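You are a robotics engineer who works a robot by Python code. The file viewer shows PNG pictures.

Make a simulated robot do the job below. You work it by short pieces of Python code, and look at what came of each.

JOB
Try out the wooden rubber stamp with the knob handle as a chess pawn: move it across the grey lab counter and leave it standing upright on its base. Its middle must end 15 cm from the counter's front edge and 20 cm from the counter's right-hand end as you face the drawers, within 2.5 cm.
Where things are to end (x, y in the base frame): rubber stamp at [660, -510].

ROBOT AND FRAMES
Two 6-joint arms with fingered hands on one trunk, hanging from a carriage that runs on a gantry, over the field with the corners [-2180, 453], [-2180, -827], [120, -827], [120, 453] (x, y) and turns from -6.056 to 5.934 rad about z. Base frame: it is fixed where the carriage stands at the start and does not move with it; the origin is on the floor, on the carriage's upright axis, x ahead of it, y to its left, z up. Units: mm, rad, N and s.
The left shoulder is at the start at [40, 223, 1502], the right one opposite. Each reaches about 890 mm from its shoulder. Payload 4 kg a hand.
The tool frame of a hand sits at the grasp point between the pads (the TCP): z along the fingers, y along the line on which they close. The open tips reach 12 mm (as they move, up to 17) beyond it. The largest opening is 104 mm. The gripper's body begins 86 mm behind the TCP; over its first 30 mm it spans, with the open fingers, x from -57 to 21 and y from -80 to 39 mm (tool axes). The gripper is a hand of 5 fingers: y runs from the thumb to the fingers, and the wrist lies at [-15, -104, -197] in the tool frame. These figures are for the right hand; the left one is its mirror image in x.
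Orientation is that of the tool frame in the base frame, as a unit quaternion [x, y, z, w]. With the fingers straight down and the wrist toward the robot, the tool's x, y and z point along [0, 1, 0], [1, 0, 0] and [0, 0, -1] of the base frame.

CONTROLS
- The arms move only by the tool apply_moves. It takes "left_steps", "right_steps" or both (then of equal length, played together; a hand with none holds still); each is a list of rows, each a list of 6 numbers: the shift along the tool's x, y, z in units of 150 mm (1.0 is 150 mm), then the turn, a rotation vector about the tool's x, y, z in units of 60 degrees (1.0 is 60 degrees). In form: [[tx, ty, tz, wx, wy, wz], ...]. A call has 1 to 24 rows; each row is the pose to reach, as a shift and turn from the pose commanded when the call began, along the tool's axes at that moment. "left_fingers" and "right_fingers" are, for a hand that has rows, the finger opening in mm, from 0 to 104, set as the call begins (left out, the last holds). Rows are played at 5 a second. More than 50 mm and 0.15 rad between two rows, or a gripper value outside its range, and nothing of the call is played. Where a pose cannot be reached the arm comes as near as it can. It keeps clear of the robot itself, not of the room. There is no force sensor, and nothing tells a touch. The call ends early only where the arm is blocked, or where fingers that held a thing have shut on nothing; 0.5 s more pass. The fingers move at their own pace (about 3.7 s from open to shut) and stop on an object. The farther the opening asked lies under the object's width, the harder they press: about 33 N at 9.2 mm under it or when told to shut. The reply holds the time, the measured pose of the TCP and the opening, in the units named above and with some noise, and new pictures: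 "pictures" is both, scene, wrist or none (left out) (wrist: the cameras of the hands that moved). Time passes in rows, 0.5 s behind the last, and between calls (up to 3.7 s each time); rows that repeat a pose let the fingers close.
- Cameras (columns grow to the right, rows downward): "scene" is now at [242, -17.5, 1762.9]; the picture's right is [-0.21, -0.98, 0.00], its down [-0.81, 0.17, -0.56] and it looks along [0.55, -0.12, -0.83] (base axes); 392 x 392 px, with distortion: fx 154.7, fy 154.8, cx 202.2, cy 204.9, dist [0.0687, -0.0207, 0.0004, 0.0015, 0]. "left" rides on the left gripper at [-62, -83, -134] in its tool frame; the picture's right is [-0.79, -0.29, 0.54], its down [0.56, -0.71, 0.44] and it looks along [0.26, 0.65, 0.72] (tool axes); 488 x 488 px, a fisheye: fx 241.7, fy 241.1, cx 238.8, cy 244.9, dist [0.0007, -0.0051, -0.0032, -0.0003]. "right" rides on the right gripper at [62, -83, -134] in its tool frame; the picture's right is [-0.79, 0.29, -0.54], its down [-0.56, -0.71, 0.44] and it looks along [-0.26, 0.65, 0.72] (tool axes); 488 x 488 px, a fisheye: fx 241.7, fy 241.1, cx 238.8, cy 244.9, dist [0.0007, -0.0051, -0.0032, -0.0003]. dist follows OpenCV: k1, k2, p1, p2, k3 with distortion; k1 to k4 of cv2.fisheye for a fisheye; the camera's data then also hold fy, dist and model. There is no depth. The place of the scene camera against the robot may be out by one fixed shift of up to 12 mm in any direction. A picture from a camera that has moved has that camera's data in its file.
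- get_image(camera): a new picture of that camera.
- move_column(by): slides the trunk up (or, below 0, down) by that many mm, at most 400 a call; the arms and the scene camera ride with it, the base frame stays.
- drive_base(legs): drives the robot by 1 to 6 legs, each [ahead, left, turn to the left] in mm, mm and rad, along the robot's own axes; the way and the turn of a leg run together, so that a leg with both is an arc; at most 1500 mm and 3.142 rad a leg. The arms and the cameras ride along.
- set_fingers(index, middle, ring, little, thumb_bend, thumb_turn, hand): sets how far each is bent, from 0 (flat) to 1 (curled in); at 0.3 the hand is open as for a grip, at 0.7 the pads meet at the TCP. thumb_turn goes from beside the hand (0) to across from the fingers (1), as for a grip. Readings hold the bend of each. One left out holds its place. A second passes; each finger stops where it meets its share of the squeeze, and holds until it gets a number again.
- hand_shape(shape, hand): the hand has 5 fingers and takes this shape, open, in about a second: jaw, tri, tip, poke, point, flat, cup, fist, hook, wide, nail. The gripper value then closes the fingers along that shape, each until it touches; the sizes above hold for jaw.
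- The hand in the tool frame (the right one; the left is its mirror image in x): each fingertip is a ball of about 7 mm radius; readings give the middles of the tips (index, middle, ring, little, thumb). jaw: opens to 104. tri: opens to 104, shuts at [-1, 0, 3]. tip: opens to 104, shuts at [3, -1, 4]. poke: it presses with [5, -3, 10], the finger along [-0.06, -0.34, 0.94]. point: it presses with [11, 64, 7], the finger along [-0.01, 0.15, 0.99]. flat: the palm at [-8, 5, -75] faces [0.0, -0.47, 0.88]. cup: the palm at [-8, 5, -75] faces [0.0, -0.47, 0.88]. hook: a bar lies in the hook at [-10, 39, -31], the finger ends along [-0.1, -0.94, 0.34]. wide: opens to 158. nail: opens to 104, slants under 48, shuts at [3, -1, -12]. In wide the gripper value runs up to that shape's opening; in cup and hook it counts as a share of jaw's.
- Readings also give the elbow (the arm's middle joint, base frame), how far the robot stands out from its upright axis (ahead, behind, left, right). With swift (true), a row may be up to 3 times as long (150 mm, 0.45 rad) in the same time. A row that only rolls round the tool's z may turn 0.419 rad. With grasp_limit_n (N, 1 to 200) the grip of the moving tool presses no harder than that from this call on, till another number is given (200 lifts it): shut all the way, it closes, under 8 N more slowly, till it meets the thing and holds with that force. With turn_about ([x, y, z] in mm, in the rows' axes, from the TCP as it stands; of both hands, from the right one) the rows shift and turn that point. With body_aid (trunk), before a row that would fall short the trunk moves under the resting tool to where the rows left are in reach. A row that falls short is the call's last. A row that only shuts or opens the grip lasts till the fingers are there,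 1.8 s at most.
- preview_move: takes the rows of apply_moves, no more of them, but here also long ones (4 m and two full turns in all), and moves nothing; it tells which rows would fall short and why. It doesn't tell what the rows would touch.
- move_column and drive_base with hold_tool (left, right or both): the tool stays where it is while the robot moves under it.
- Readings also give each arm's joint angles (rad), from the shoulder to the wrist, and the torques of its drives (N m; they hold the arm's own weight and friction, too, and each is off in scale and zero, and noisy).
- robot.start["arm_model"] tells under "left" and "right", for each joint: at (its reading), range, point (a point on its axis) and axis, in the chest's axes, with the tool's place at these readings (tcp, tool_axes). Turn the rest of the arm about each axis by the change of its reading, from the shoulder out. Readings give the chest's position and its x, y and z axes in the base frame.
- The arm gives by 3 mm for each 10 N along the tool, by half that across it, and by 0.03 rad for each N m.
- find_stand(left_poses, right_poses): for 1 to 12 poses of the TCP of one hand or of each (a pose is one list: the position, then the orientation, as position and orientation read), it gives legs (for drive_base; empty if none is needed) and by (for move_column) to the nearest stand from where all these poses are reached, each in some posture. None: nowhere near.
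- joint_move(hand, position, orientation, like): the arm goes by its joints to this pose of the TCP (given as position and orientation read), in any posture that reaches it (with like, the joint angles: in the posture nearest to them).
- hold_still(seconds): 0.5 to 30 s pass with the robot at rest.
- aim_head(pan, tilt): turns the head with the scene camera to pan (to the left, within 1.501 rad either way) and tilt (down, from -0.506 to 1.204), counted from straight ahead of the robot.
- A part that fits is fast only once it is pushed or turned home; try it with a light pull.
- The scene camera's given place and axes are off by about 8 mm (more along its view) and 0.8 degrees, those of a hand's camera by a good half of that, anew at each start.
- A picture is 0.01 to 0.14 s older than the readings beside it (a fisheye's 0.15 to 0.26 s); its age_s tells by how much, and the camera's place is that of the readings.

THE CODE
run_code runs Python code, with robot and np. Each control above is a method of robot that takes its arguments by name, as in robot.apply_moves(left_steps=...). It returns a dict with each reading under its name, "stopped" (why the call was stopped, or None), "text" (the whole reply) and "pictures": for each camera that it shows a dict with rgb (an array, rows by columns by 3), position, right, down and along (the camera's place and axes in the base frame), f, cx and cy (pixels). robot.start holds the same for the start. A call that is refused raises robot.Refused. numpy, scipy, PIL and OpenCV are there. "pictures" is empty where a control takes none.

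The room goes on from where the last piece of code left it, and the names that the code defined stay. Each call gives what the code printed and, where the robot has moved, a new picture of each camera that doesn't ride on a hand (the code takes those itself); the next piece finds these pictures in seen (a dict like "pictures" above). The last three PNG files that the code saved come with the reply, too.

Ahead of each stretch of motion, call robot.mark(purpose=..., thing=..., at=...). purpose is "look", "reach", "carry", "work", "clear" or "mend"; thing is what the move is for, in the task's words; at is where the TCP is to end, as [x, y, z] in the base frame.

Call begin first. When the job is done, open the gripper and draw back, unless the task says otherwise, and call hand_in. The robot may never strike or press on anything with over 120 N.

Request:
begin()

```text
The code runs in /workdir/runs/start0.
t: 0.0
left_position: [622.9, -9.2, 980.6]
left_orientation: [0.707, 0.707, 0.0, 0.0]
left_grip_width: 103.5
left_shape: jaw
left_bend: [0.3, 0.3, 0.3, 0.3, 0.3, 0.98]
left_fingertips: [[-11.4, 57.7, 3.0], [10.3, 59.3, 4.4], [31.1, 59.3, -0.3], [54.0, 55.3, -18.3], [-0.8, -59.2, 2.5]]
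left_joint angles: [0.504, -0.293, 0.0, 1.004, 2.765, 0.892, -2.939]
left_joint torques: [24.65, -8.32, -2.23, 8.76, 0.65, -1.04, -0.15]
left_elbow: [226.0, 122.7, 1226.0]
right_position: [414.9, -486.1, 1085.3]
right_orientation: [0.708, 0.707, 0.0, 0.0]
right_grip_width: 103.8
right_shape: jaw
right_bend: [0.3, 0.3, 0.3, 0.3, 0.3, 0.98]
right_fingertips: [[11.4, 58.2, 2.2], [-9.6, 58.7, 4.4], [-30.6, 59.1, 0.1], [-55.1, 54.7, -18.0], [0.2, -58.3, 2.5]]
right_joint angles: [-0.469, 1.14, 0.0, 1.983, 0.649, -0.723, 0.581]
right_joint torques: [5.48, 10.08, 0.27, 6.04, -1.02, 0.57, 0.12]
right_elbow: [0.3, -536.1, 1359.6]
trunk travel left (down, up): [-675.0, 125.0]
robot x, y, heading: [-0.9, 1.8, 0.003]
stands out: [699.0, 94.0, 292.0, 613.0]
chest position: [-1.1, -1.6, 1502.7]
chest axes: [[1.0, 0.0, 0.0], [0.0, 1.0, 0.0], [0.0, 0.0, 1.0]]
head pan, tilt: [-0.211, 0.976]
at 0 s; pictures: scene
```

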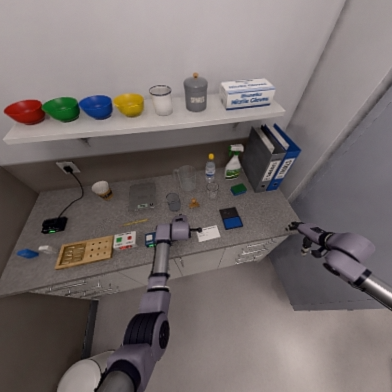

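```python
from PIL import Image
import cv2
print(robot.start.keys())
print(robot.start['arm_model'])
P={}
for c in ['scene','left','right']:
    r=robot.get_image(camera=c)
    p=r['pictures'][c]; P[c]=p
    print(c,{k:v for k,v in p.items() if k!='rgb'})
Image.fromarray(P['scene']['rgb']).resize((1176,1176),Image.LANCZOS).save('s.png')
Image.fromarray(P['left']['rgb']).resize((976,976),Image.LANCZOS).save('l.png')
Image.fromarray(P['right']['rgb']).resize((976,976),Image.LANCZOS).save('r.png')
```

```text
dict_keys(['stopped', 'text', 't', 'left_position', 'left_orientation', 'left_grip_width', 'left_shape', 'left_bend', 'left_fingertips', 'left_joint angles', 'left_joint torques', 'left_elbow', 'right_position', 'right_orientation', 'right_grip_width', 'right_shape', 'right_bend', 'right_fingertips', 'right_joint angles', 'right_joint torques', 'right_elbow', 'trunk travel left (down, up)', 'robot x, y, heading', 'stands out', 'chest position', 'chest axes', 'head pan, tilt', 'pictures', 'arm_model'])
{'left': {'at': [0.50492, -0.29374, 0.0, 1.00269, 2.76408, 0.89169, -2.93948], 'range': [[-1.15192, 2.96706], [-0.40143, 2.56563], [0.0, 0.0], [0.03491, 2.51327], [-2.86234, 2.86234], [-2.00713, 2.00713], [-3.00197, 3.00197]], 'point': [[40.0, 152.4, 0.0], [40.0, 223.0, 0.0], [87.8, 193.1, -86.5], [225.8, 123.4, -273.6], [321.0, 100.6, -307.1], [518.2, 6.6, -323.7], [551.3, 6.6, -367.6]], 'axis': [[0.0, -1.0, 0.0], [0.8752, 0.0, 0.4838], [0.0, 0.0, 0.0], [-0.14, -0.9572, 0.2533], [-0.9869, 0.1557, 0.0429], [0.1599, 0.9797, 0.1207], [-0.6018, -0.0002, 0.7986]], 'slides': [False, False, False, False, False, False, False], 'tcp': [622.7, -8.4, -520.9], 'tool_axes': [[-0.0004, 1.0, -0.0001], [1.0, 0.0004, 0.0], [0.0, -0.0001, -1.0]]}, 'right': {'at': [-0.46984, 1.1404, 0.0,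 1.98252, 0.64856, -0.72309, 0.58154], 'range': [[-1.15192, 2.96706], [-0.40143, 2.56563], [0.0, 0.0], [0.03491, 2.51327], [-2.86234, 2.86234], [-2.00713, 2.00713], [-3.00197, 3.00197]], 'point': [[40.0, -152.3, 0.0], [40.0, -223.0, 0.0], [20.5, -316.8, -38.4], [2.0, -535.7, -141.7], [95.8, -525.0, -183.8], [310.7, -500.9, -219.0], [343.8, -500.9, -263.0]], 'axis': [[0.0, -1.0, 0.0], [-0.8916, 0.0, 0.4528], [0.0, 0.0, 0.0], [0.4115, -0.4172, 0.8103], [0.8927, 0.3637, -0.2661], [0.4389, -0.8356, 0.3304], [0.6017, 0.0002, -0.7987]], 'slides': [False, False, False, False, False, False, False], 'tcp': [415.1, -485.9, -416.3], 'tool_axes': [[-0.0002, 1.0, 0.0002], [1.0, 0.0002, -0.0001], [-0.0001, 0.0002, -1.0]]}}
scene {'position': array([ 242. ,  -17.5, 1762.9]), 'right': array([-0.209 , -0.9779,  0.    ]), 'down': array([-0.8097,  0.173 , -0.5607]), 'along': array([ 0.5483, -0.1172, -0.828 ]), 'f': 154.7, 'cx': 202.2, 'cy': 204.9, 'fy': 154.8, 'dist': array([ 0.0687, -0.0207,  0.0004,  0.0015,  0.    ]), 'model': 'radial', 'age_s': 0.026}
left {'position': array([ 539.6,  -70.7, 1113.2]), 'right': array([-0.2882, -0.789 , -0.5426]), 'down': array([-0.7076,  0.5573, -0.4345]), 'along': array([ 0.6452,  0.2587, -0.7189]), 'f': 241.7, 'cx': 238.8, 'cy': 244.9, 'fy': 241.1, 'dist': array([ 0.0007, -0.0051, -0.0032, -0.0003]), 'model': 'fisheye', 'age_s': 0.224}
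right {'position': array([ 331.7, -423.9, 1219.9]), 'right': array([ 0.2883, -0.7883,  0.5436]), 'down': array([-0.7062, -0.5584, -0.4353]), 'along': array([ 0.6467, -0.2584, -0.7176]), 'f': 241.7, 'cx': 238.8, 'cy': 244.9, 'fy': 241.1, 'dist': array([ 0.0007, -0.0051, -0.0032, -0.0003]), 'model': 'fisheye', 'age_s': 0.197}
at 0 s; pictures: s.png, l.png, r.png
```

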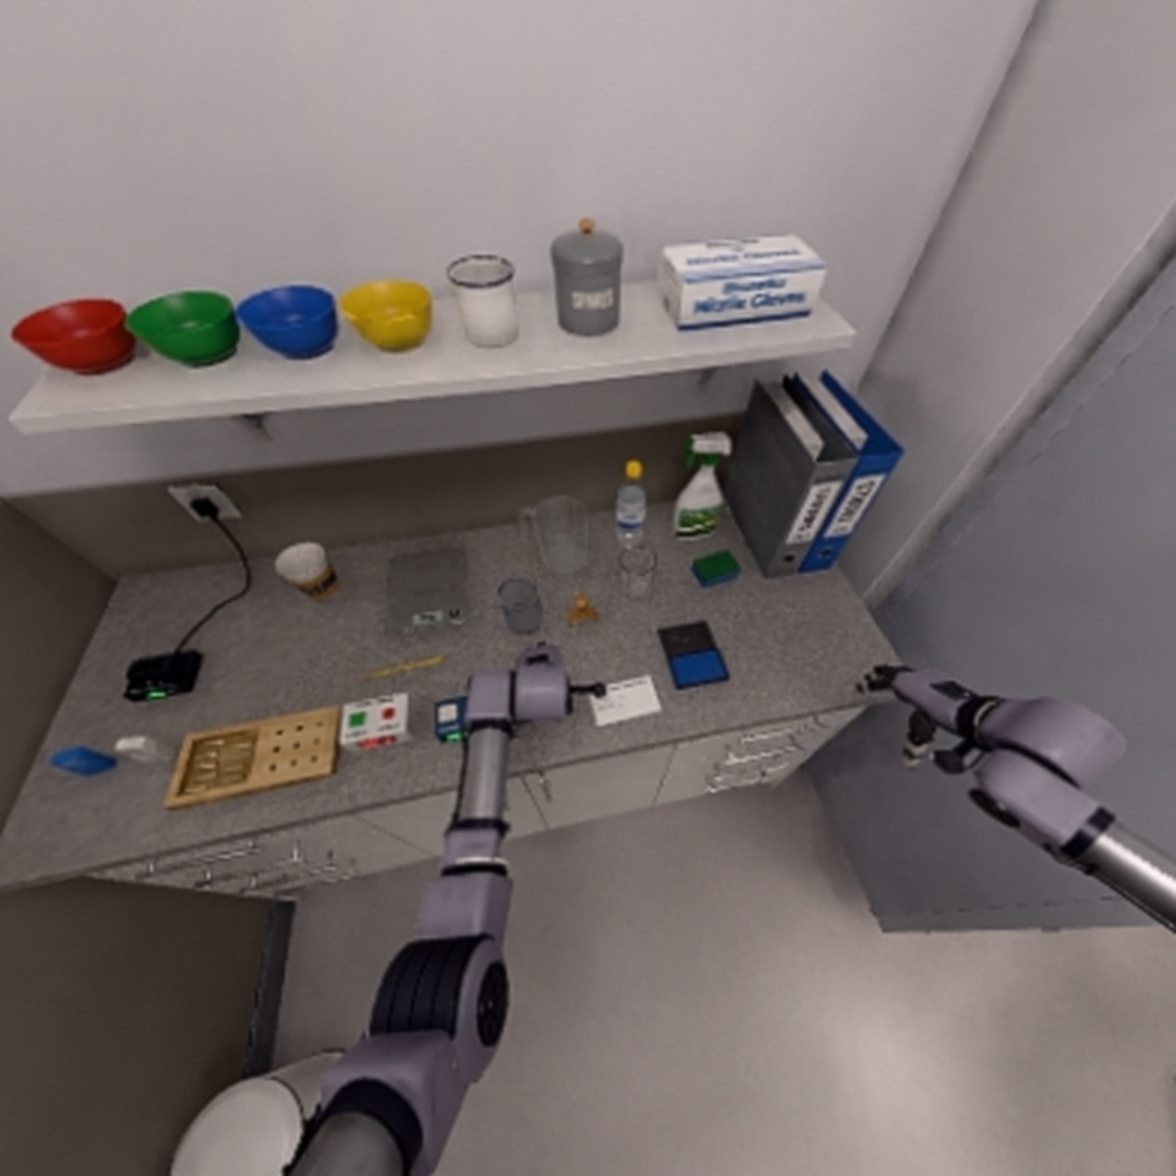

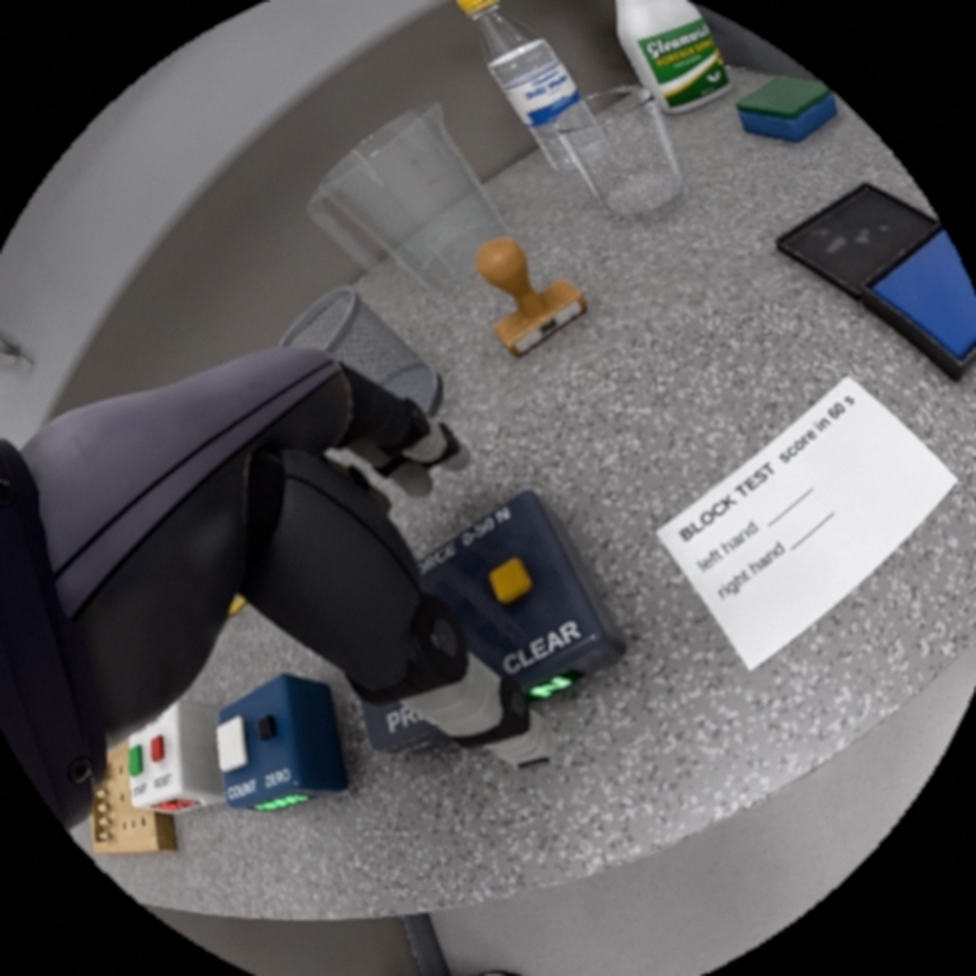

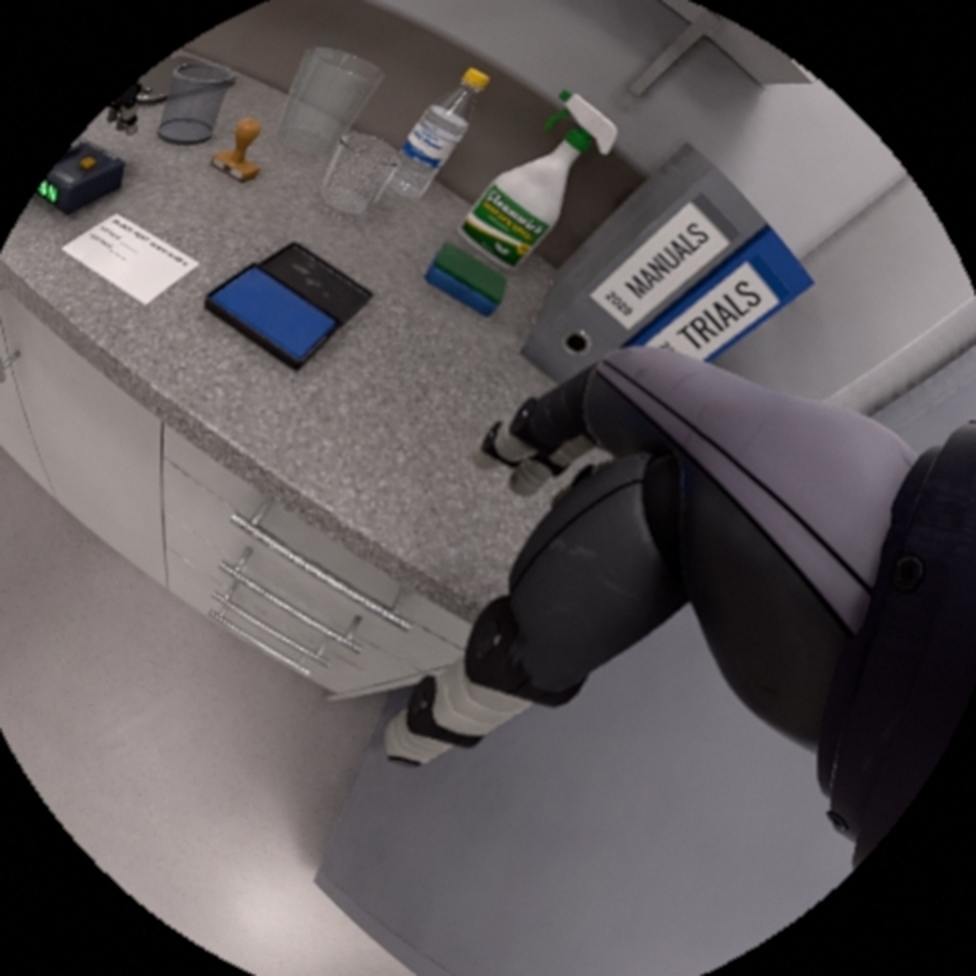

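```python
from scipy.spatial.transform import Rotation as Rot
def KD(p):
    return np.array([[p['f'],0,p['cx']],[0,p['fy'],p['cy']],[0,0,1.]]), np.array(p['dist'],float)
def Rm(p): return np.stack([p['right'],p['down'],p['along']],1)
def ray(p,uv):
    K,D=KD(p); a=np.array(uv,float).reshape(1,1,2)
    n=(cv2.fisheye.undistortPoints(a,K,D) if p['model']=='fisheye' else cv2.undistortPoints(a,K,D)).ravel()
    d=Rm(p)@np.array([n[0],n[1],1]); return np.array(p['position'],float), d/np.linalg.norm(d)
def proj(p,X):
    K,D=KD(p); X=np.atleast_2d(np.array(X,float)); c=(X-p['position'])@Rm(p)
    if p['model']=='fisheye': u,_=cv2.fisheye.projectPoints(c.reshape(-1,1,3),np.zeros(3),np.zeros(3),K,D)
    else: u,_=cv2.projectPoints(c.reshape(-1,1,3),np.zeros(3),np.zeros(3),K,D)
    return u.reshape(-1,2)
def tri(obs):
    A=np.zeros((3,3));b=np.zeros(3);rs=[ray(p,uv) for p,uv in obs]
    for o,d in rs:
        M=np.eye(3)-np.outer(d,d);A+=M;b+=M@o
    X=np.linalg.solve(A,b)
    return X.round(1),[round(float(np.linalg.norm(np.cross(X-o,d))),1) for o,d in rs]
def onz(p,uv,z):
    o,d=ray(p,uv); return (o+d*(z-o[2])/d[2]).round(1)
def crop(p,box,s,name,step=10):
    x0,y0,x1,y1=box
    im=cv2.resize(p['rgb'][y0:y1,x0:x1],None,fx=s,fy=s,interpolation=cv2.INTER_CUBIC).copy()
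    for x in range((x0+step-1)//step*step,x1,step):
        X=int((x-x0+.5)*s); cv2.line(im,(X,0),(X,8),(255,255,0),1); cv2.putText(im,str(x),(X-12,20),0,0.4,(255,255,0),1)
    for y in range((y0+step-1)//step*step,y1,step):
        Y=int((y-y0+.5)*s); cv2.line(im,(0,Y),(8,Y),(255,255,0),1); cv2.putText(im,str(y),(10,Y+4),0,0.4,(255,255,0),1)
    Image.fromarray(im).save(name); return im
def avg(c,n=6):
    ps=[robot.get_image(camera=c)['pictures'][c] for _ in range(n)]
    p=dict(ps[-1]); p['rgb']=np.mean([q['rgb'] for q in ps],0).round().astype(np.uint8)
    for k in ['position','right','down','along']: p[k]=np.mean([q[k] for q in ps],0)
    return p
for c in P: P[c]=avg(c,4)
crop(P['left'],(220,105,310,195),10,'l.png')
crop(P['right'],(90,45,150,105),15,'r.png')
crop(P['scene'],(160,160,320,260),7,'s.png')
```

```text
at 0 s; pictures: l.png, r.png, s.png
```

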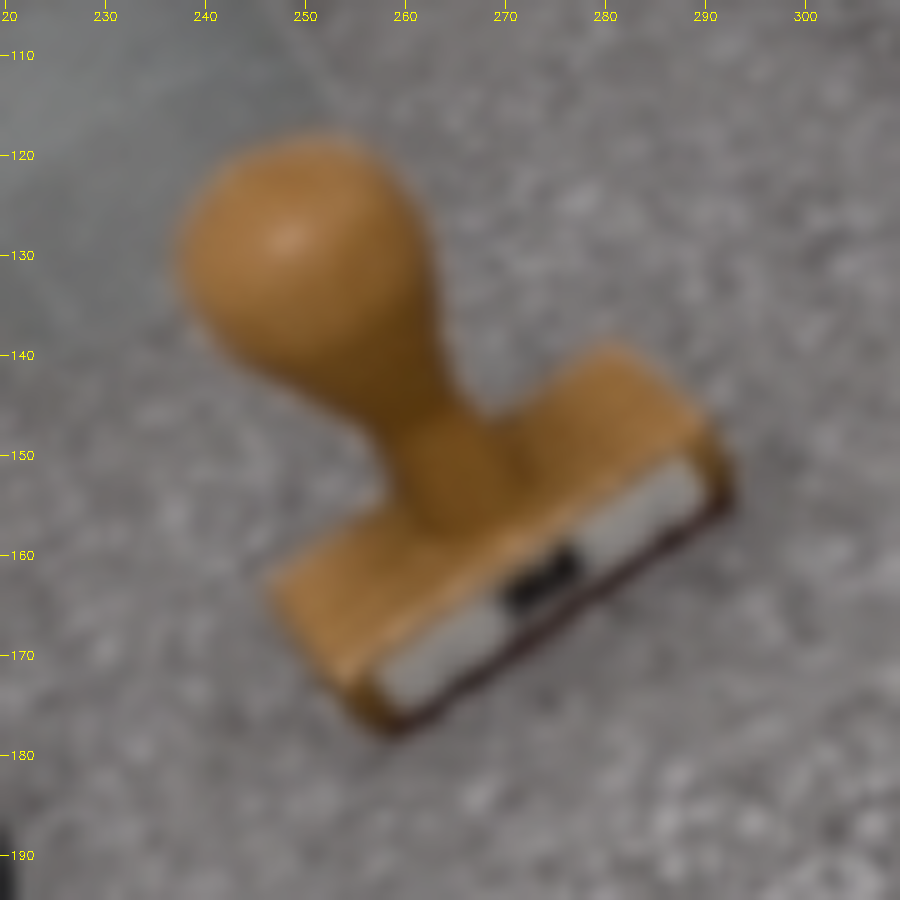

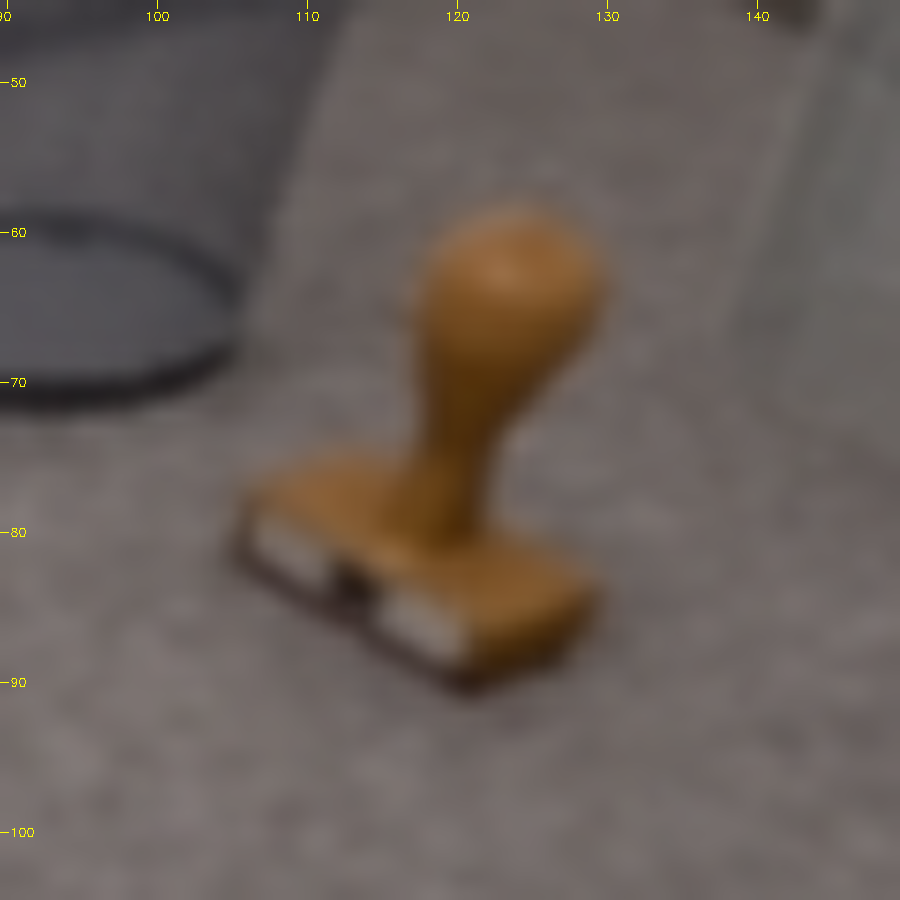

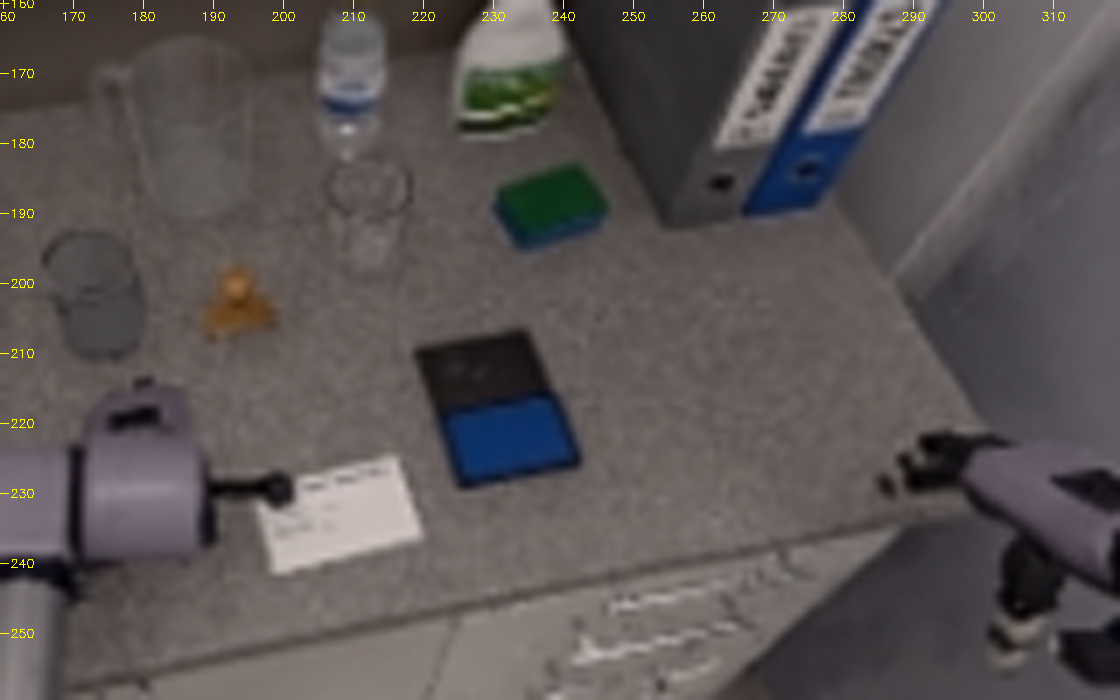

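```python
L,R,S=P['left'],P['right'],P['scene']
h=lambda x,y:(x/2-.25,y/2-.25)
s7=lambda x,y:(160+x/7-.5,160+y/7-.5)
pts={'knob':[(250,130.5),(123.6,64.2),(193.4,200)],
'base FL':[(259,178.7),(105.3,81.8),None],
'base FR':[(293.3,155.5),(120.8,91),None],
'label':[(273.5,162.5),(113,83.7),None],
'card BL':[h(657,532),h(116,213),None],
'card BR':[h(849,377),h(199,263),s7(397,455)],
'card FR':[h(958,481),h(147,303),s7(424,539)],
'card FL':[h(750,670),h(62,247),s7(273,575)],
'pad BL':[h(778,245),h(296,242),s7(414,349)],
'pad BR':[h(867,184),h(373,293),s7(526,329)],
'button':[h(510,579),h(88,161),None],
'cap':[None,h(476,78),(633/3,469/3)]}
for k,v in pts.items():
    o=[(c,u) for c,u in zip([L,R,S],v) if u is not None]
    print(k,tri(o[:2]),tri(o) if len(o)>2 else '')
```

```text
knob (array([802.7, -88.6, 974.3]), [0.5, 0.5]) (array([811.3, -85.2, 971.1]), [4.0, 2.6, 3.4])
base FL (array([791.2, -60.2, 914.3]), [1.4, 1.4]) 
base FR (array([ 792.4, -115.6,  912.4]), [0.6, 0.6]) 
label (array([789.2, -88. , 922.6]), [1.9, 1.9]) 
card BL (array([635.1, -69.5, 911.8]), [1.8, 1.8]) 
card BR (array([ 641.5, -194.6,  911.5]), [0.9, 0.9]) (array([ 643.7, -193.3,  911. ]), [2.3, 2.0, 3.4])
card FR (array([ 567.6, -199.4,  910.8]), [0.3, 0.3]) (array([ 568. , -197.1,  910. ]), [2.6, 1.4, 3.5])
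card FL (array([560.6, -73.5, 910.8]), [1.3, 1.3]) (array([562.7, -69.3, 907.6]), [5.0, 0.9, 4.9])
pad BL (array([ 741.3, -240.2,  916.2]), [1.5, 1.5]) (array([ 744.4, -238.1,  914.9]), [4.2, 1.3, 4.5])
pad BR (array([ 741.2, -344.1,  917.8]), [1.6, 1.6]) (array([ 743.1, -343.3,  917.3]), [2.9, 1.1, 2.7])
button (array([630.8, -11.7, 955.3]), [2.0, 2.0]) 
cap (array([1019.6, -240. , 1118.3]), [0.8, 0.8])
at 0 s; pictures: none, as the robot has not moved
```

```python
ZC=910.
def top(p,z,x0=450,x1=1150,y0=-800,y1=200,s=1.1):
    ys=np.arange(y1,y0,-1/s); xs=np.arange(x1,x0,-1/s)
    Y,X=np.meshgrid(ys,xs); G=np.stack([X,Y,np.full_like(X,z)],-1).reshape(-1,3)
    u=proj(p,G).reshape(*X.shape,2).astype(np.float32)
    im=cv2.remap(p['rgb'],u[...,0],u[...,1],cv2.INTER_CUBIC)
    im[((G-p['position'])@p['along']).reshape(X.shape)<=0]=0
    for x in range(500,x1,100):
        r=int((x1-x)*s); cv2.line(im,(0,r),(im.shape[1],r),(0,200,200),1); cv2.putText(im,str(x),(2,r-2),0,.45,(255,255,0),1)
    for y in range(y0,y1,100):
        c=int((y1-y)*s); cv2.line(im,(c,0),(c,im.shape[0]),(0,200,200),1); cv2.putText(im,str(y),(c+2,12),0,.45,(255,255,0),1)
    cv2.circle(im,(int((y1+510)*s),int((x1-660)*s)),int(25*s),(255,0,0),1)
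    return im
for n,p in zip('lrs',[L,R,S]): Image.fromarray(top(p,ZC)).save(n+'.png')
print('glass rim',tri([(L,h(607,110)),(R,h(372,152)),(S,s7(368,187))]))
print('glass base',tri([(L,h(644,192)),(R,h(347,198))]))
print('mesh rim',tri([(R,h(205,74)),(S,s7(89,262))]))
print('mesh base',onz(R,h(186,130),ZC),onz(S,s7(105,327),ZC))
print('jug rim',tri([(L,h(385,145)),(R,h(346,64)),(S,s7(188,80))]))
print('shelf corner',tri([(R,h(808,82)),(S,(851/3,346/3))]))
```

```text
glass rim (array([ 875.8, -223. ,  995.6]), [5.4, 1.3, 5.2])
glass base (array([ 871.1, -223.1,  921.7]), [2.5, 2.5])
mesh rim (array([841.5,  43.8, 999.9]), [2.1, 2.1])
mesh base [838.1  44.1 910. ] [834.8  43.1 910. ]
jug rim (array([ 991.2,  -77.3, 1048.3]), [10.1, 5.8, 6.5])
shelf corner (array([ 889.8, -528. , 1389.5]), [4.2, 4.2])
at 0 s; pictures: l.png, r.png, s.png
```

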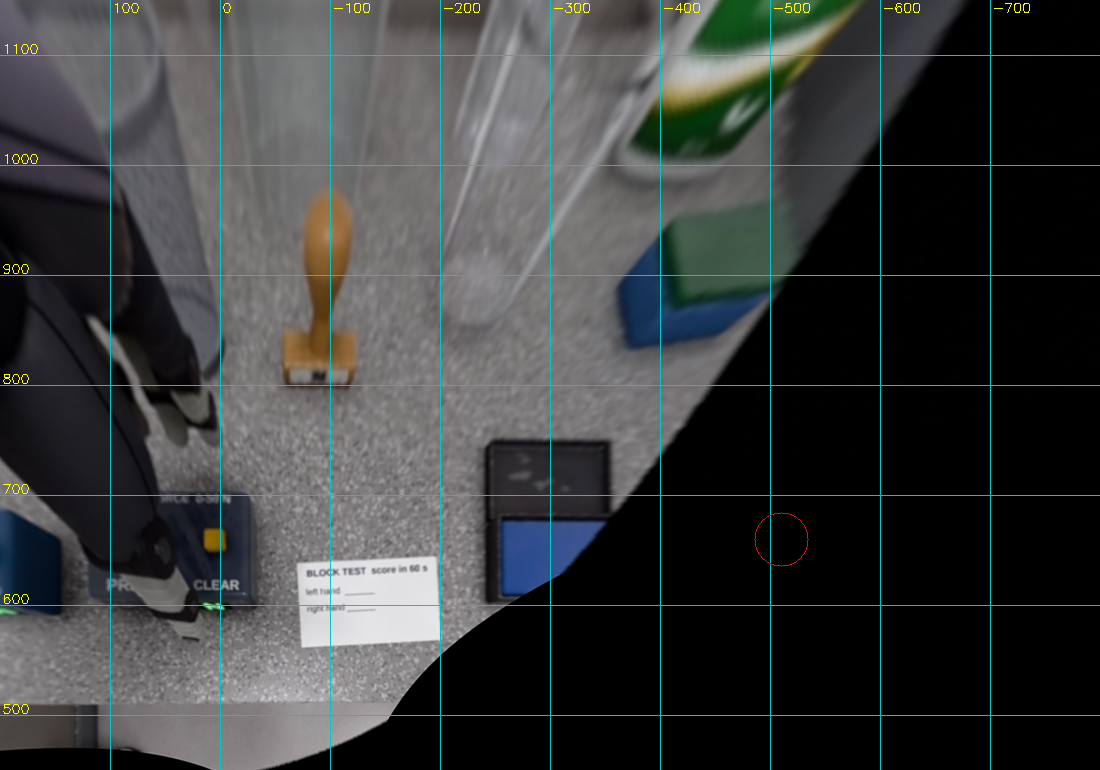

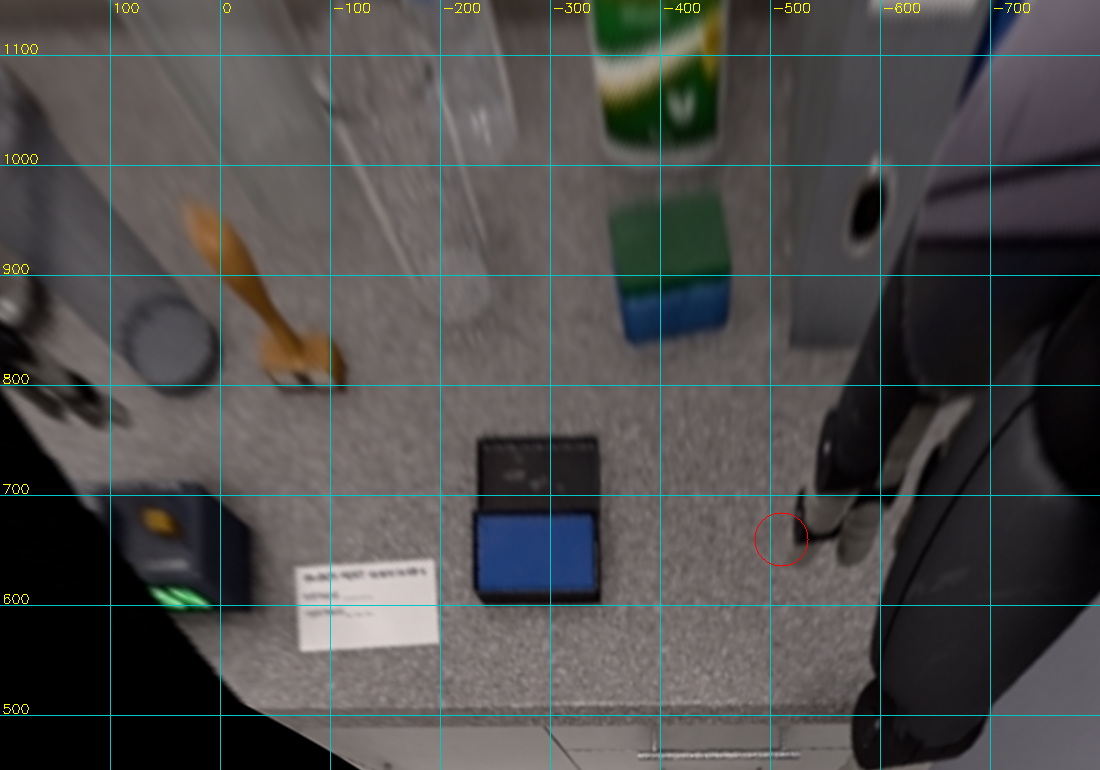

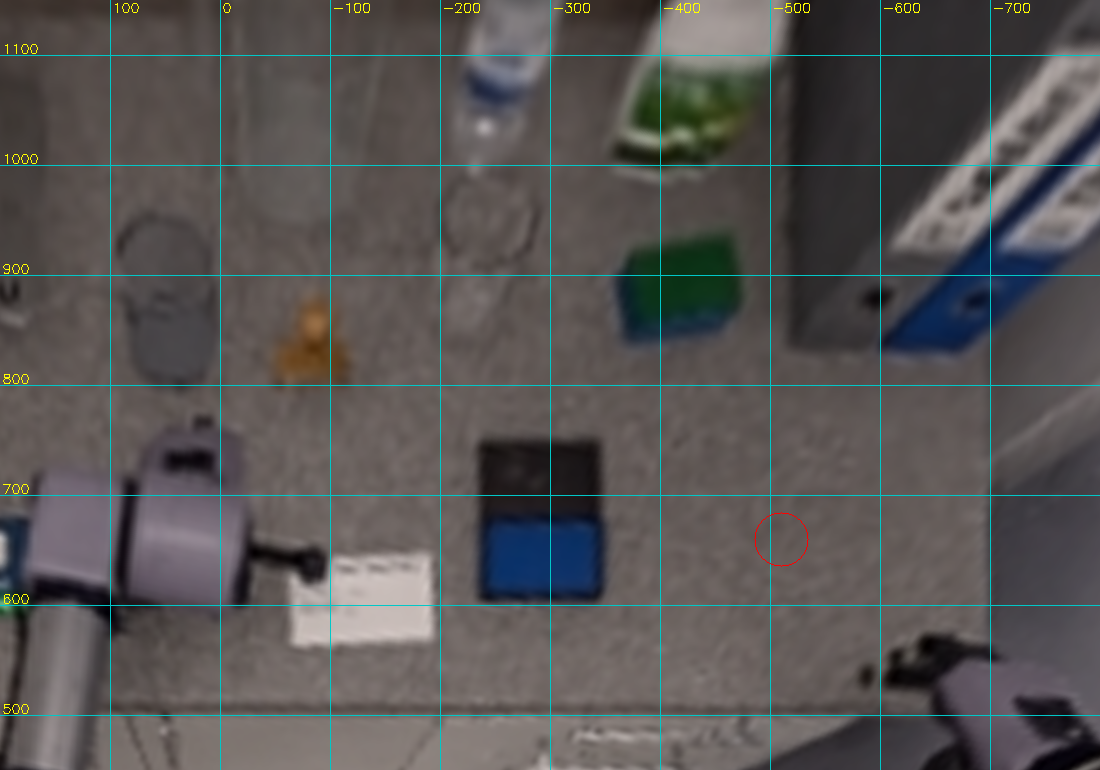

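```python
from scipy.optimize import least_squares
AM=robot.start['arm_model']
def fk(hand,q):
    m=AM[hand]; Rt=np.eye(3); t=np.zeros(3); pts=[]
    for i in range(7):
        p=np.array(m['point'][i]); a=np.array(m['axis'][i]); pts.append(Rt@p+t)
        if np.linalg.norm(a)<.5: continue
        Ri=Rot.from_rotvec(a/np.linalg.norm(a)*(q[i]-m['at'][i])).as_matrix()
        t=t+Rt@(p-Ri@p); Rt=Rt@Ri
    return Rt@np.array(m['tcp'])+t, Rt@np.array(m['tool_axes']).T, np.array(pts)
def ik(hand,pos,Rw,chest,hd,q0):
    Rc=Rot.from_euler('z',hd).as_matrix(); p=Rc.T@(np.array(pos)-chest); Rl=Rc.T@Rw
    idx=[0,1,3,4,5,6]; rg=np.array(AM[hand]['range'])[idx]
    def full(x): q=np.zeros(7); q[idx]=x; return q
    def f(x):
        a,b,_=fk(hand,full(x)); return np.r_[a-p,200*Rot.from_matrix(b@Rl.T).as_rotvec()]
    s=least_squares(f,np.array(q0)[idx],bounds=(rg[:,0],rg[:,1]))
    q=full(s.x); return q,np.linalg.norm(s.fun),fk(hand,q)[2]@Rc.T+chest
R0=np.array([[0,1,0],[1,0,0],[0,0,-1.]]).T
def ori(yaw=0,tilt=0): return Rot.from_euler('z',yaw,degrees=True).as_matrix()@Rot.from_euler('y',-tilt,degrees=True).as_matrix()@R0
q=Rot.from_matrix(R0).as_quat().tolist()
print(robot.find_stand(right_poses=[[805,-88,1060]+q,[805,-88,970]+q,[660,-510,970]+q,[660,-510,1060]+q])['text'])
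np.set_printoptions(suppress=True,precision=2,linewidth=160)
for chest,hd in [((100,0,1502),.3),((100,0,1502),.4),((100,0,1380),0)]:
  for yaw in (0,15):
    print(chest,hd,yaw)
    for pos in [(805,-88,1060),(805,-88,970),(730,-300,1030),(660,-510,970),(660,-510,1060),(560,-490,1100)]:
        qq,e,pp=ik('right',pos,ori(yaw),np.array(chest,float),hd,AM['right']['at'])
        print('  ',pos,qq,round(e,1),'elbow',pp[3].round(),'wrist',pp[5].round())
# stamp profile from the left camera
ax=np.array([807,-89.])
v=ax-L['position'][:2]; v/=np.linalg.norm(v); n=np.array([v[1],-v[0]])
U,Z=np.meshgrid(np.arange(-45,45,.1),np.arange(1000,895,-.1))
G=np.stack([ax[0]+U*n[0],ax[1]+U*n[1],Z],-1)
u=proj(L,G.reshape(-1,3)).reshape(*U.shape,2).astype(np.float32)
im=cv2.remap(L['rgb'],u[...,0],u[...,1],cv2.INTER_CUBIC)
for z in range(900,1000,10): cv2.line(im,(0,(1000-z)*10),(900,(1000-z)*10),(0,200,200),1); cv2.putText(im,str(z),(2,(1000-z)*10-2),0,.5,(255,255,0),1)
for a in range(-40,45,10): cv2.line(im,((a+45)*10,0),((a+45)*10,1050),(0,200,200),1)
Image.fromarray(im).save('l.png')
```

```text
legs: [[120.1, 75.0, 0.0]]
by: -300.0
(100, 0, 1502) 0.3 0
   (805, -88, 1060) [ 0.52 -0.02  0.    1.24 -0.22 -1.14  0.33] 0.0 elbow [ 390. -137. 1218.] wrist [ 701. -103. 1257.]
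   (805, -88, 970) [ 0.52 -0.01  0.    0.93 -0.26 -0.84  0.42] 0.0 elbow [ 392. -138. 1219.] wrist [ 701. -103. 1167.]
   (730, -300, 1030) [ 0.1   0.49  0.    1.6   0.28 -1.08  0.35] 0.0 elbow [ 309. -338. 1203.] wrist [ 626. -315. 1227.]
   (660, -510, 970) [-0.24  0.91  0.    1.34  0.85 -0.55  0.18] 0.0 elbow [ 265. -467. 1290.] wrist [ 556. -525. 1167.]
   (660, -510, 1060) [-0.67  1.35  0.    1.58  0.75 -0.34  0.82] 0.0 elbow [ 283. -529. 1425.] wrist [ 556. -525. 1257.]
   (560, -490, 1100) [-0.92  1.41  0.    1.74  0.07 -0.48  1.55] 84.9 elbow [ 279. -533. 1444.] wrist [ 506. -456. 1236.]
(100, 0, 1502) 0.3 15
   (805, -88, 1060) [ 0.52  0.04  0.    1.28  0.02 -1.15  0.03] 0.0 elbow [ 395. -156. 1218.] wrist [ 708. -129. 1257.]
   (805, -88, 970) [ 0.52  0.03  0.    0.97  0.01 -0.85  0.03] 0.0 elbow [ 397. -153. 1219.] wrist [ 708. -129. 1167.]
   (730, -300, 1030) [ 0.1   0.57  0.    1.59  0.53 -1.04  0.06] 0.0 elbow [ 314. -361. 1216.] wrist [ 633. -341. 1227.]
   (660, -510, 970) [-0.18  0.96  0.    1.26  1.28 -0.6  -0.39] 0.0 elbow [ 282. -473. 1303.] wrist [ 563. -551. 1167.]
   (660, -510, 1060) [-0.61  1.41  0.    1.54  1.42 -0.31  0.01] 0.0 elbow [ 297. -528. 1438.] wrist [ 563. -551. 1257.]
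   (560, -490, 1100) [-0.88  1.71  0.    1.36  2.86 -0.41 -1.11] 76.1 elbow [ 358. -510. 1509.] wrist [ 539. -577. 1256.]
(100, 0, 1502) 0.4 0
   (805, -88, 1060) [ 0.43  0.1   0.    1.36 -0.15 -1.19  0.4 ] 0.0 elbow [ 394. -156. 1203.] wrist [ 701. -103. 1257.]
   (805, -88, 970) [ 0.42  0.09  0.    1.07 -0.19 -0.9   0.46] 0.0 elbow [ 391. -152. 1202.] wrist [ 701. -103. 1167.]
   (730, -300, 1030) [-0.08  0.67  0.    1.68  0.34 -1.    0.56] 0.0 elbow [ 315. -384. 1231.] wrist [ 626. -315. 1227.]
   (660, -510, 970) [-0.51  1.04  0.    1.37  0.83 -0.34  0.46] 0.0 elbow [ 286. -487. 1337.] wrist [ 556. -525. 1167.]
   (660, -510, 1060) [-0.9   1.43  0.    1.23 -0.48  0.13  2.22] 22.6 elbow [ 338. -511. 1448.] wrist [ 577. -530. 1245.]
   (560, -490, 1100) [-1.15  1.37  0.    1.7  -0.53 -0.67  2.22] 111.8 elbow [ 307. -520. 1446.] wrist [ 462. -424. 1191.]
(100, 0, 1502) 0.4 15
   (805, -88, 1060) [ 0.42  0.17  0.    1.4   0.09 -1.18  0.11] 0.0 elbow [ 399. -178. 1205.] wrist [ 708. -129. 1257.]
   (805, -88, 970) [ 0.42  0.14  0.    1.12  0.07 -0.9   0.1 ] 0.0 elbow [ 396. -169. 1203.] wrist [ 708. -129. 1167.]
   (730, -300, 1030) [-0.1   0.76  0.    1.66  0.6  -0.91  0.26] 0.0 elbow [ 320. -405. 1250.] wrist [ 633. -341. 1227.]
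   (660, -510, 970) [-0.46  1.12  0.    1.3   1.51 -0.38 -0.35] 0.0 elbow [ 307. -490. 1353.] wrist [ 563. -551. 1167.]
   (660, -510, 1060) [-0.88  1.66  0.    1.29  2.86 -0.25 -1.1 ] 17.6 elbow [ 396. -489. 1498.] wrist [ 580. -560. 1248.]
   (560, -490, 1100) [-0.88  1.61  0.    1.16  2.86 -0.65 -1.13] 99.3 elbow [ 384. -495. 1486.] wrist [ 567. -602. 1249.]
(100, 0, 1380) 0 0
   (805, -88, 1060) [ 0.82 -0.35  0.    1.05 -0.37 -1.26  0.18] 0.0 elbow [ 396. -104. 1181.] wrist [ 701. -103. 1257.]
   (805, -88, 970) [ 0.76 -0.32  0.    0.86 -0.38 -1.02  0.25] 0.0 elbow [ 386. -114. 1164.] wrist [ 701. -103. 1167.]
   (730, -300, 1030) [ 0.54  0.08  0.    1.55  0.08 -1.44 -0.  ] 0.0 elbow [ 342. -249. 1101.] wrist [ 626. -315. 1227.]
   (660, -510, 970) [ 0.31  0.63  0.    1.47  0.65 -1.15 -0.07] 0.0 elbow [ 254. -426. 1125.] wrist [ 556. -525. 1167.]
   (660, -510, 1060) [ 0.37  0.73  0.    1.62  0.72 -1.34  0.04] 0.0 elbow [ 261. -453. 1153.] wrist [ 556. -525. 1257.]
   (560, -490, 1100) [-0.24  1.44  0.    2.05  0.99 -0.91  0.63] 12.8 elbow [ 159. -564. 1330.] wrist [ 472. -499. 1299.]
(100, 0, 1380) 0 15
   (805, -88, 1060) [ 0.83 -0.31  0.    1.09 -0.15 -1.29 -0.11] 0.0 elbow [ 402. -119. 1180.] wrist [ 708. -129. 1257.]
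   (805, -88, 970) [ 0.77 -0.28  0.    0.9  -0.14 -1.05 -0.1 ] 0.0 elbow [ 392. -128. 1164.] wrist [ 708. -129. 1167.]
   (730, -300, 1030) [ 0.56  0.15  0.    1.54  0.31 -1.47 -0.23] 0.0 elbow [ 346. -274. 1107.] wrist [ 633. -341. 1227.]
   (660, -510, 970) [ 0.36  0.67  0.    1.39  0.88 -1.19 -0.4 ] 0.0 elbow [ 264. -437. 1139.] wrist [ 563. -551. 1167.]
   (660, -510, 1060) [ 0.42  0.77  0.    1.55  0.94 -1.35 -0.26] 0.0 elbow [ 267. -463. 1167.] wrist [ 563. -551. 1257.]
   (560, -490, 1100) [-0.23  1.51  0.    1.97  1.32 -0.79  0.2 ] 12.6 elbow [ 165. -567. 1354.] wrist [ 480. -530. 1299.]
at 0 s; pictures: scene, l.png
```

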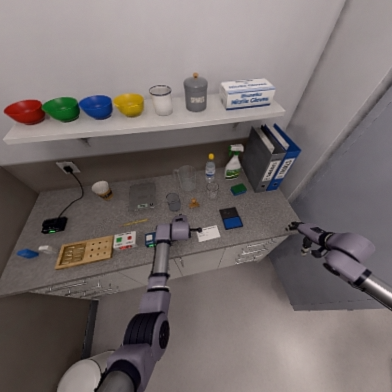

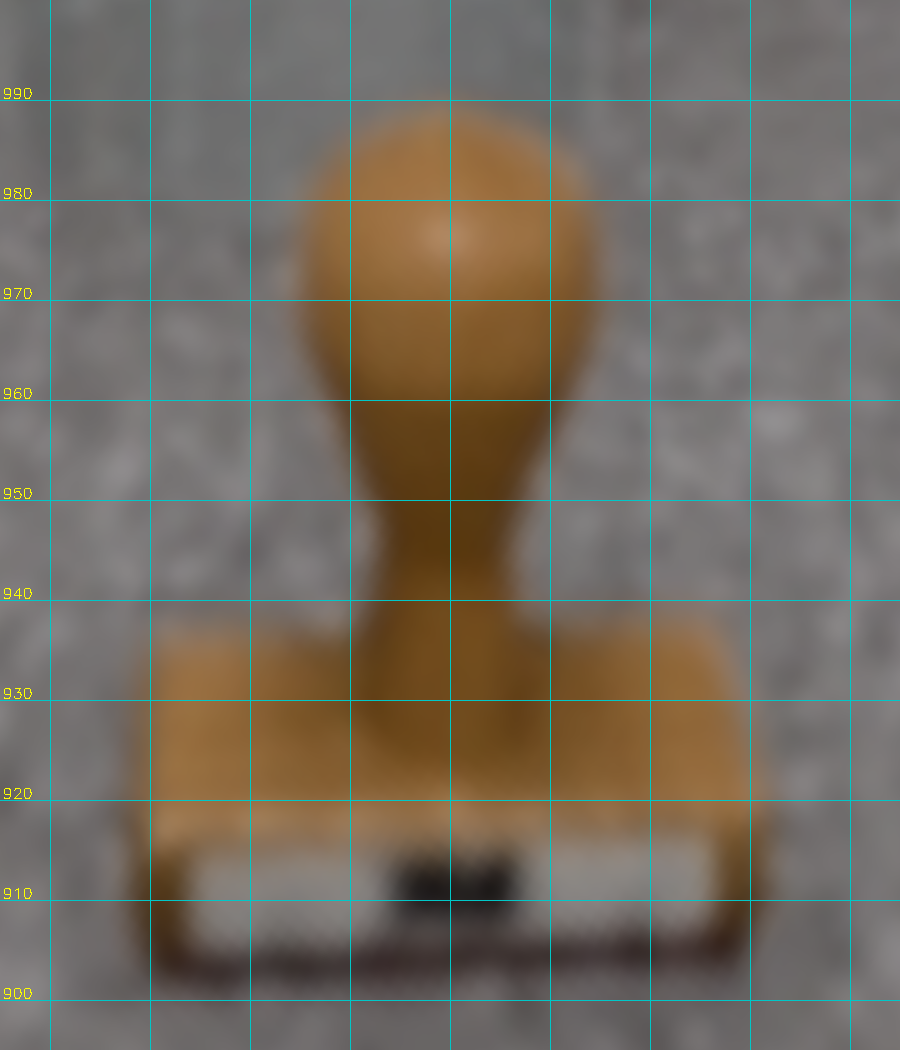

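```python
from scipy.interpolate import CubicSpline, PchipInterpolator
from scipy.spatial.transform import Slerp
def pose(r,hand): return np.array(r[hand+'_position'],float),Rot.from_quat(r[hand+'_orientation']).as_matrix()
def path(p0,Ra,vias,Rb,n):
    W=np.array([p0]+list(vias),float); d=np.r_[0,np.cumsum(np.linalg.norm(np.diff(W,axis=0),axis=1))]
    sp=PchipInterpolator(d/d[-1],W); sl=Slerp([0,1],Rot.from_matrix([Ra,Rb]))
    t=np.arange(1,n+1)/n; s=.35*t+.65*(1-np.cos(np.pi*t))/2; s=np.clip(s,0,1)
    return [(sp(a),sl(a).as_matrix()) for a in s]
def rows(p0,Ra,ps):
    return [np.r_[Ra.T@(p-p0)/150,Rot.from_matrix(Ra.T@Rr).as_rotvec()/(np.pi/3)].tolist() for p,Rr in ps]
def brief(r,hand='right'):
    for k in ['stopped','t',hand+'_position',hand+'_orientation',hand+'_grip_width',hand+'_bend',hand+'_fingertips',hand+'_joint angles',hand+'_joint torques',hand+'_elbow','robot x, y, heading','chest position']: print(k,r.get(k))
for chest,hd in [((110,0,1502),.2),((110,-20,1502),.25),((100,-30,1502),.28)]:
    print(chest,hd); q0=AM['right']['at']
    for pos in [(700,-250,1070),(800,-90,1040),(807,-88,968),(800,-100,1020),(730,-300,1020),(660,-510,1010),(660,-510,968),(660,-510,1030),(620,-470,1075)]:
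        q0,e,pp=ik('right',pos,ori(0),np.array(chest,float),hd,q0)
        print('  ',pos,q0,round(e,1),'elbow',pp[3].round())
pl,Rl=pose(robot.start,'left')
lrows=rows(pl,Rl,path(pl,Rl,[(605,5,1030),(490,170,1080)],R0,8))
print(robot.preview_move(left_steps=lrows)['text'])
print(ik('left',(490,170,1080),R0,np.array([0,0,1502.]),0,AM['left']['at']))
```

```text
(110, 0, 1502) 0.2
   (700, -250, 1070) [ 0.16  0.23  0.    1.77  0.09 -1.31  0.24] 0.0 elbow [ 292. -271. 1176.]
   (800, -90, 1040) [ 0.54 -0.13  0.    1.13 -0.29 -1.05  0.29] 0.0 elbow [ 382. -127. 1225.]
   (807, -88, 968) [ 0.59 -0.11  0.    0.8  -0.33 -0.78  0.4 ] 0.0 elbow [ 397. -130. 1235.]
   (800, -100, 1020) [ 0.53 -0.11  0.    1.08 -0.27 -0.99  0.3 ] 0.0 elbow [ 381. -135. 1222.]
   (730, -300, 1020) [ 0.2   0.33  0.    1.52  0.2  -1.09  0.2 ] 0.0 elbow [ 309. -301. 1189.]
   (660, -510, 1010) [-0.13  0.89  0.    1.45  0.8  -0.73  0.16] 0.0 elbow [ 248. -471. 1282.]
   (660, -510, 968) [-0.05  0.78  0.    1.31  0.79 -0.69  0.02] 0.0 elbow [ 259. -445. 1256.]
   (660, -510, 1030) [-0.17  0.94  0.    1.51  0.82 -0.73  0.22] 0.0 elbow [ 245. -485. 1298.]
   (620, -470, 1075) [-0.6   1.29  0.    1.82  0.58 -0.53  0.89] 0.0 elbow [ 231. -541. 1407.]
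(110, -20, 1502) 0.25
   (700, -250, 1070) [ 0.12  0.25  0.    1.82  0.07 -1.31  0.3 ] 0.0 elbow [ 294. -290. 1175.]
   (800, -90, 1040) [ 0.52 -0.12  0.    1.17 -0.3  -1.07  0.34] 0.0 elbow [ 383. -139. 1220.]
   (807, -88, 968) [ 0.56 -0.1   0.    0.85 -0.35 -0.81  0.44] 0.0 elbow [ 397. -142. 1228.]
   (800, -100, 1020) [ 0.51 -0.09  0.    1.12 -0.29 -1.01  0.34] 0.0 elbow [ 382. -147. 1217.]
   (730, -300, 1020) [ 0.15  0.35  0.    1.57  0.18 -1.1   0.28] 0.0 elbow [ 309. -322. 1187.]
   (660, -510, 1010) [-0.27  0.95  0.    1.53  0.75 -0.65  0.34] 0.0 elbow [ 250. -503. 1301.]
   (660, -510, 968) [-0.18  0.82  0.    1.39  0.74 -0.64  0.18] 0.0 elbow [ 256. -474. 1267.]
   (660, -510, 1030) [-0.32  1.02  0.    1.58  0.76 -0.64  0.42] 0.0 elbow [ 250. -518. 1323.]
   (620, -470, 1075) [-0.8   1.42  0.    1.81  0.3  -0.44  1.33] 11.0 elbow [ 274. -560. 1445.]
(100, -30, 1502) 0.28
   (700, -250, 1070) [ 0.13  0.26  0.    1.8   0.07 -1.31  0.33] 0.0 elbow [ 294. -299. 1176.]
   (800, -90, 1040) [ 0.53 -0.09  0.    1.14 -0.3  -1.06  0.37] 0.0 elbow [ 384. -147. 1223.]
   (807, -88, 968) [ 0.58 -0.08  0.    0.81 -0.35 -0.79  0.47] 0.0 elbow [ 399. -148. 1233.]
   (800, -100, 1020) [ 0.52 -0.07  0.    1.09 -0.29 -1.    0.37] 0.0 elbow [ 383. -154. 1220.]
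   (730, -300, 1020) [ 0.15  0.37  0.    1.56  0.18 -1.1   0.31] 0.0 elbow [ 310. -330. 1189.]
   (660, -510, 1010) [-0.3   0.97  0.    1.53  0.73 -0.63  0.4 ] 0.0 elbow [ 251. -513. 1306.]
   (660, -510, 968) [-0.2   0.84  0.    1.4   0.72 -0.62  0.24] 0.0 elbow [ 256. -483. 1270.]
   (660, -510, 1030) [-0.35  1.04  0.    1.59  0.73 -0.62  0.49] 0.0 elbow [ 252. -528. 1329.]
   (620, -470, 1075) [-0.8   1.42  0.    1.8   0.28 -0.45  1.37] 13.8 elbow [ 279. -565. 1445.]
left hand would fall short: row 1, 2, 3, 4, 5, 6, 7, 8 (row 1: the arm would meet the robot's body; short by 19.0 mm and 0.0 rad; no clear posture reaches the last pose from here; it does with the tool turned by [0.262, 0.0, 0.0] rad about the base axes; with body_aid the robot looks for a place from which the rows are in reach)
left fingertips at the last pose, as now bent (base frame): [[548.0, 160.0, 1078.0], [549.0, 181.0, 1077.0], [549.0, 202.0, 1081.0], [545.0, 226.0, 1099.0], [431.0, 171.0, 1079.0]]
(array([ 0.05, -0.1 ,  0.  ,  2.  ,  2.86,  1.39, -3.  ]), np.float64(49.95506824538266), array([[  40.  ,  152.4 , 1502.  ],
       [  40.  ,  223.  , 1502.  ],
       [  45.2 ,  213.16, 1399.35],
       [  87.57,  190.26, 1161.47],
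       [ 189.23,  191.59, 1180.68],
       [ 382.81,  138.61, 1268.53],
       [ 416.  ,  149.35, 1226.04]]))
at 0 s; pictures: scene
```

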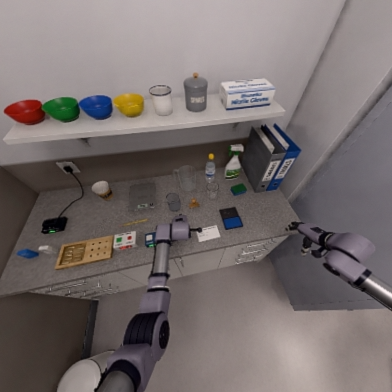

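```python
ch=np.array([0,0,1502.]); qa=np.array(AM['left']['at'])
for qb in [[.5,.05,0,1.3,2.7,1.1,-2.85],[.45,.1,0,1.4,2.7,1.15,-2.85],[.4,.1,0,1.45,2.7,1.2,-2.85]]:
    qb=np.array(qb); n=7; t=np.arange(1,n+1)/n; s=.35*t+.65*(1-np.cos(np.pi*t))/2
    ps=[(fk('left',qa+(qb-qa)*a)[0]+ch,fk('left',qa+(qb-qa)*a)[1]) for a in s]
    print(qb,[p.round().tolist() for p,_ in ps],Rot.from_matrix(ps[-1][1]@R0.T).as_rotvec())
    a,b,_=fk('left',qa); lrows=rows(a+ch,b,ps)
    print(robot.preview_move(left_steps=lrows)['text'])
```

```text
[ 0.5   0.05  0.    1.3   2.7   1.1  -2.85] [[629.0, 16.0, 983.0], [638.0, 56.0, 988.0], [648.0, 108.0, 998.0], [656.0, 162.0, 1012.0], [660.0, 211.0, 1028.0], [662.0, 248.0, 1043.0], [662.0, 269.0, 1052.0]] [ 0.29 -0.11  0.33]
every row is in reach
left fingertips at the last pose, as now bent (base frame): [[720.0, 277.0, 1056.0], [714.0, 297.0, 1061.0], [707.0, 315.0, 1070.0], [694.0, 330.0, 1093.0], [607.0, 251.0, 1041.0]]
[ 0.45  0.1   0.    1.4   2.7   1.15 -2.85] [[629.0, 19.0, 983.0], [637.0, 66.0, 988.0], [644.0, 125.0, 999.0], [648.0, 186.0, 1015.0], [648.0, 240.0, 1034.0], [646.0, 279.0, 1051.0], [644.0, 302.0, 1062.0]] [ 0.34 -0.12  0.37]
every row is in reach
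left fingertips at the last pose, as now bent (base frame): [[702.0, 312.0, 1066.0], [695.0, 332.0, 1072.0], [687.0, 349.0, 1082.0], [674.0, 362.0, 1105.0], [590.0, 283.0, 1050.0]]
[ 0.4   0.1   0.    1.45  2.7   1.2  -2.85] [[627.0, 20.0, 982.0], [632.0, 67.0, 985.0], [634.0, 126.0, 993.0], [633.0, 187.0, 1006.0], [629.0, 241.0, 1023.0], [624.0, 280.0, 1038.0], [620.0, 301.0, 1048.0]] [ 0.34 -0.08  0.38]
every row is in reach
left fingertips at the last pose, as now bent (base frame): [[678.0, 313.0, 1050.0], [671.0, 332.0, 1055.0], [663.0, 349.0, 1066.0], [650.0, 363.0, 1090.0], [565.0, 281.0, 1038.0]]
at 0 s; pictures: scene
```

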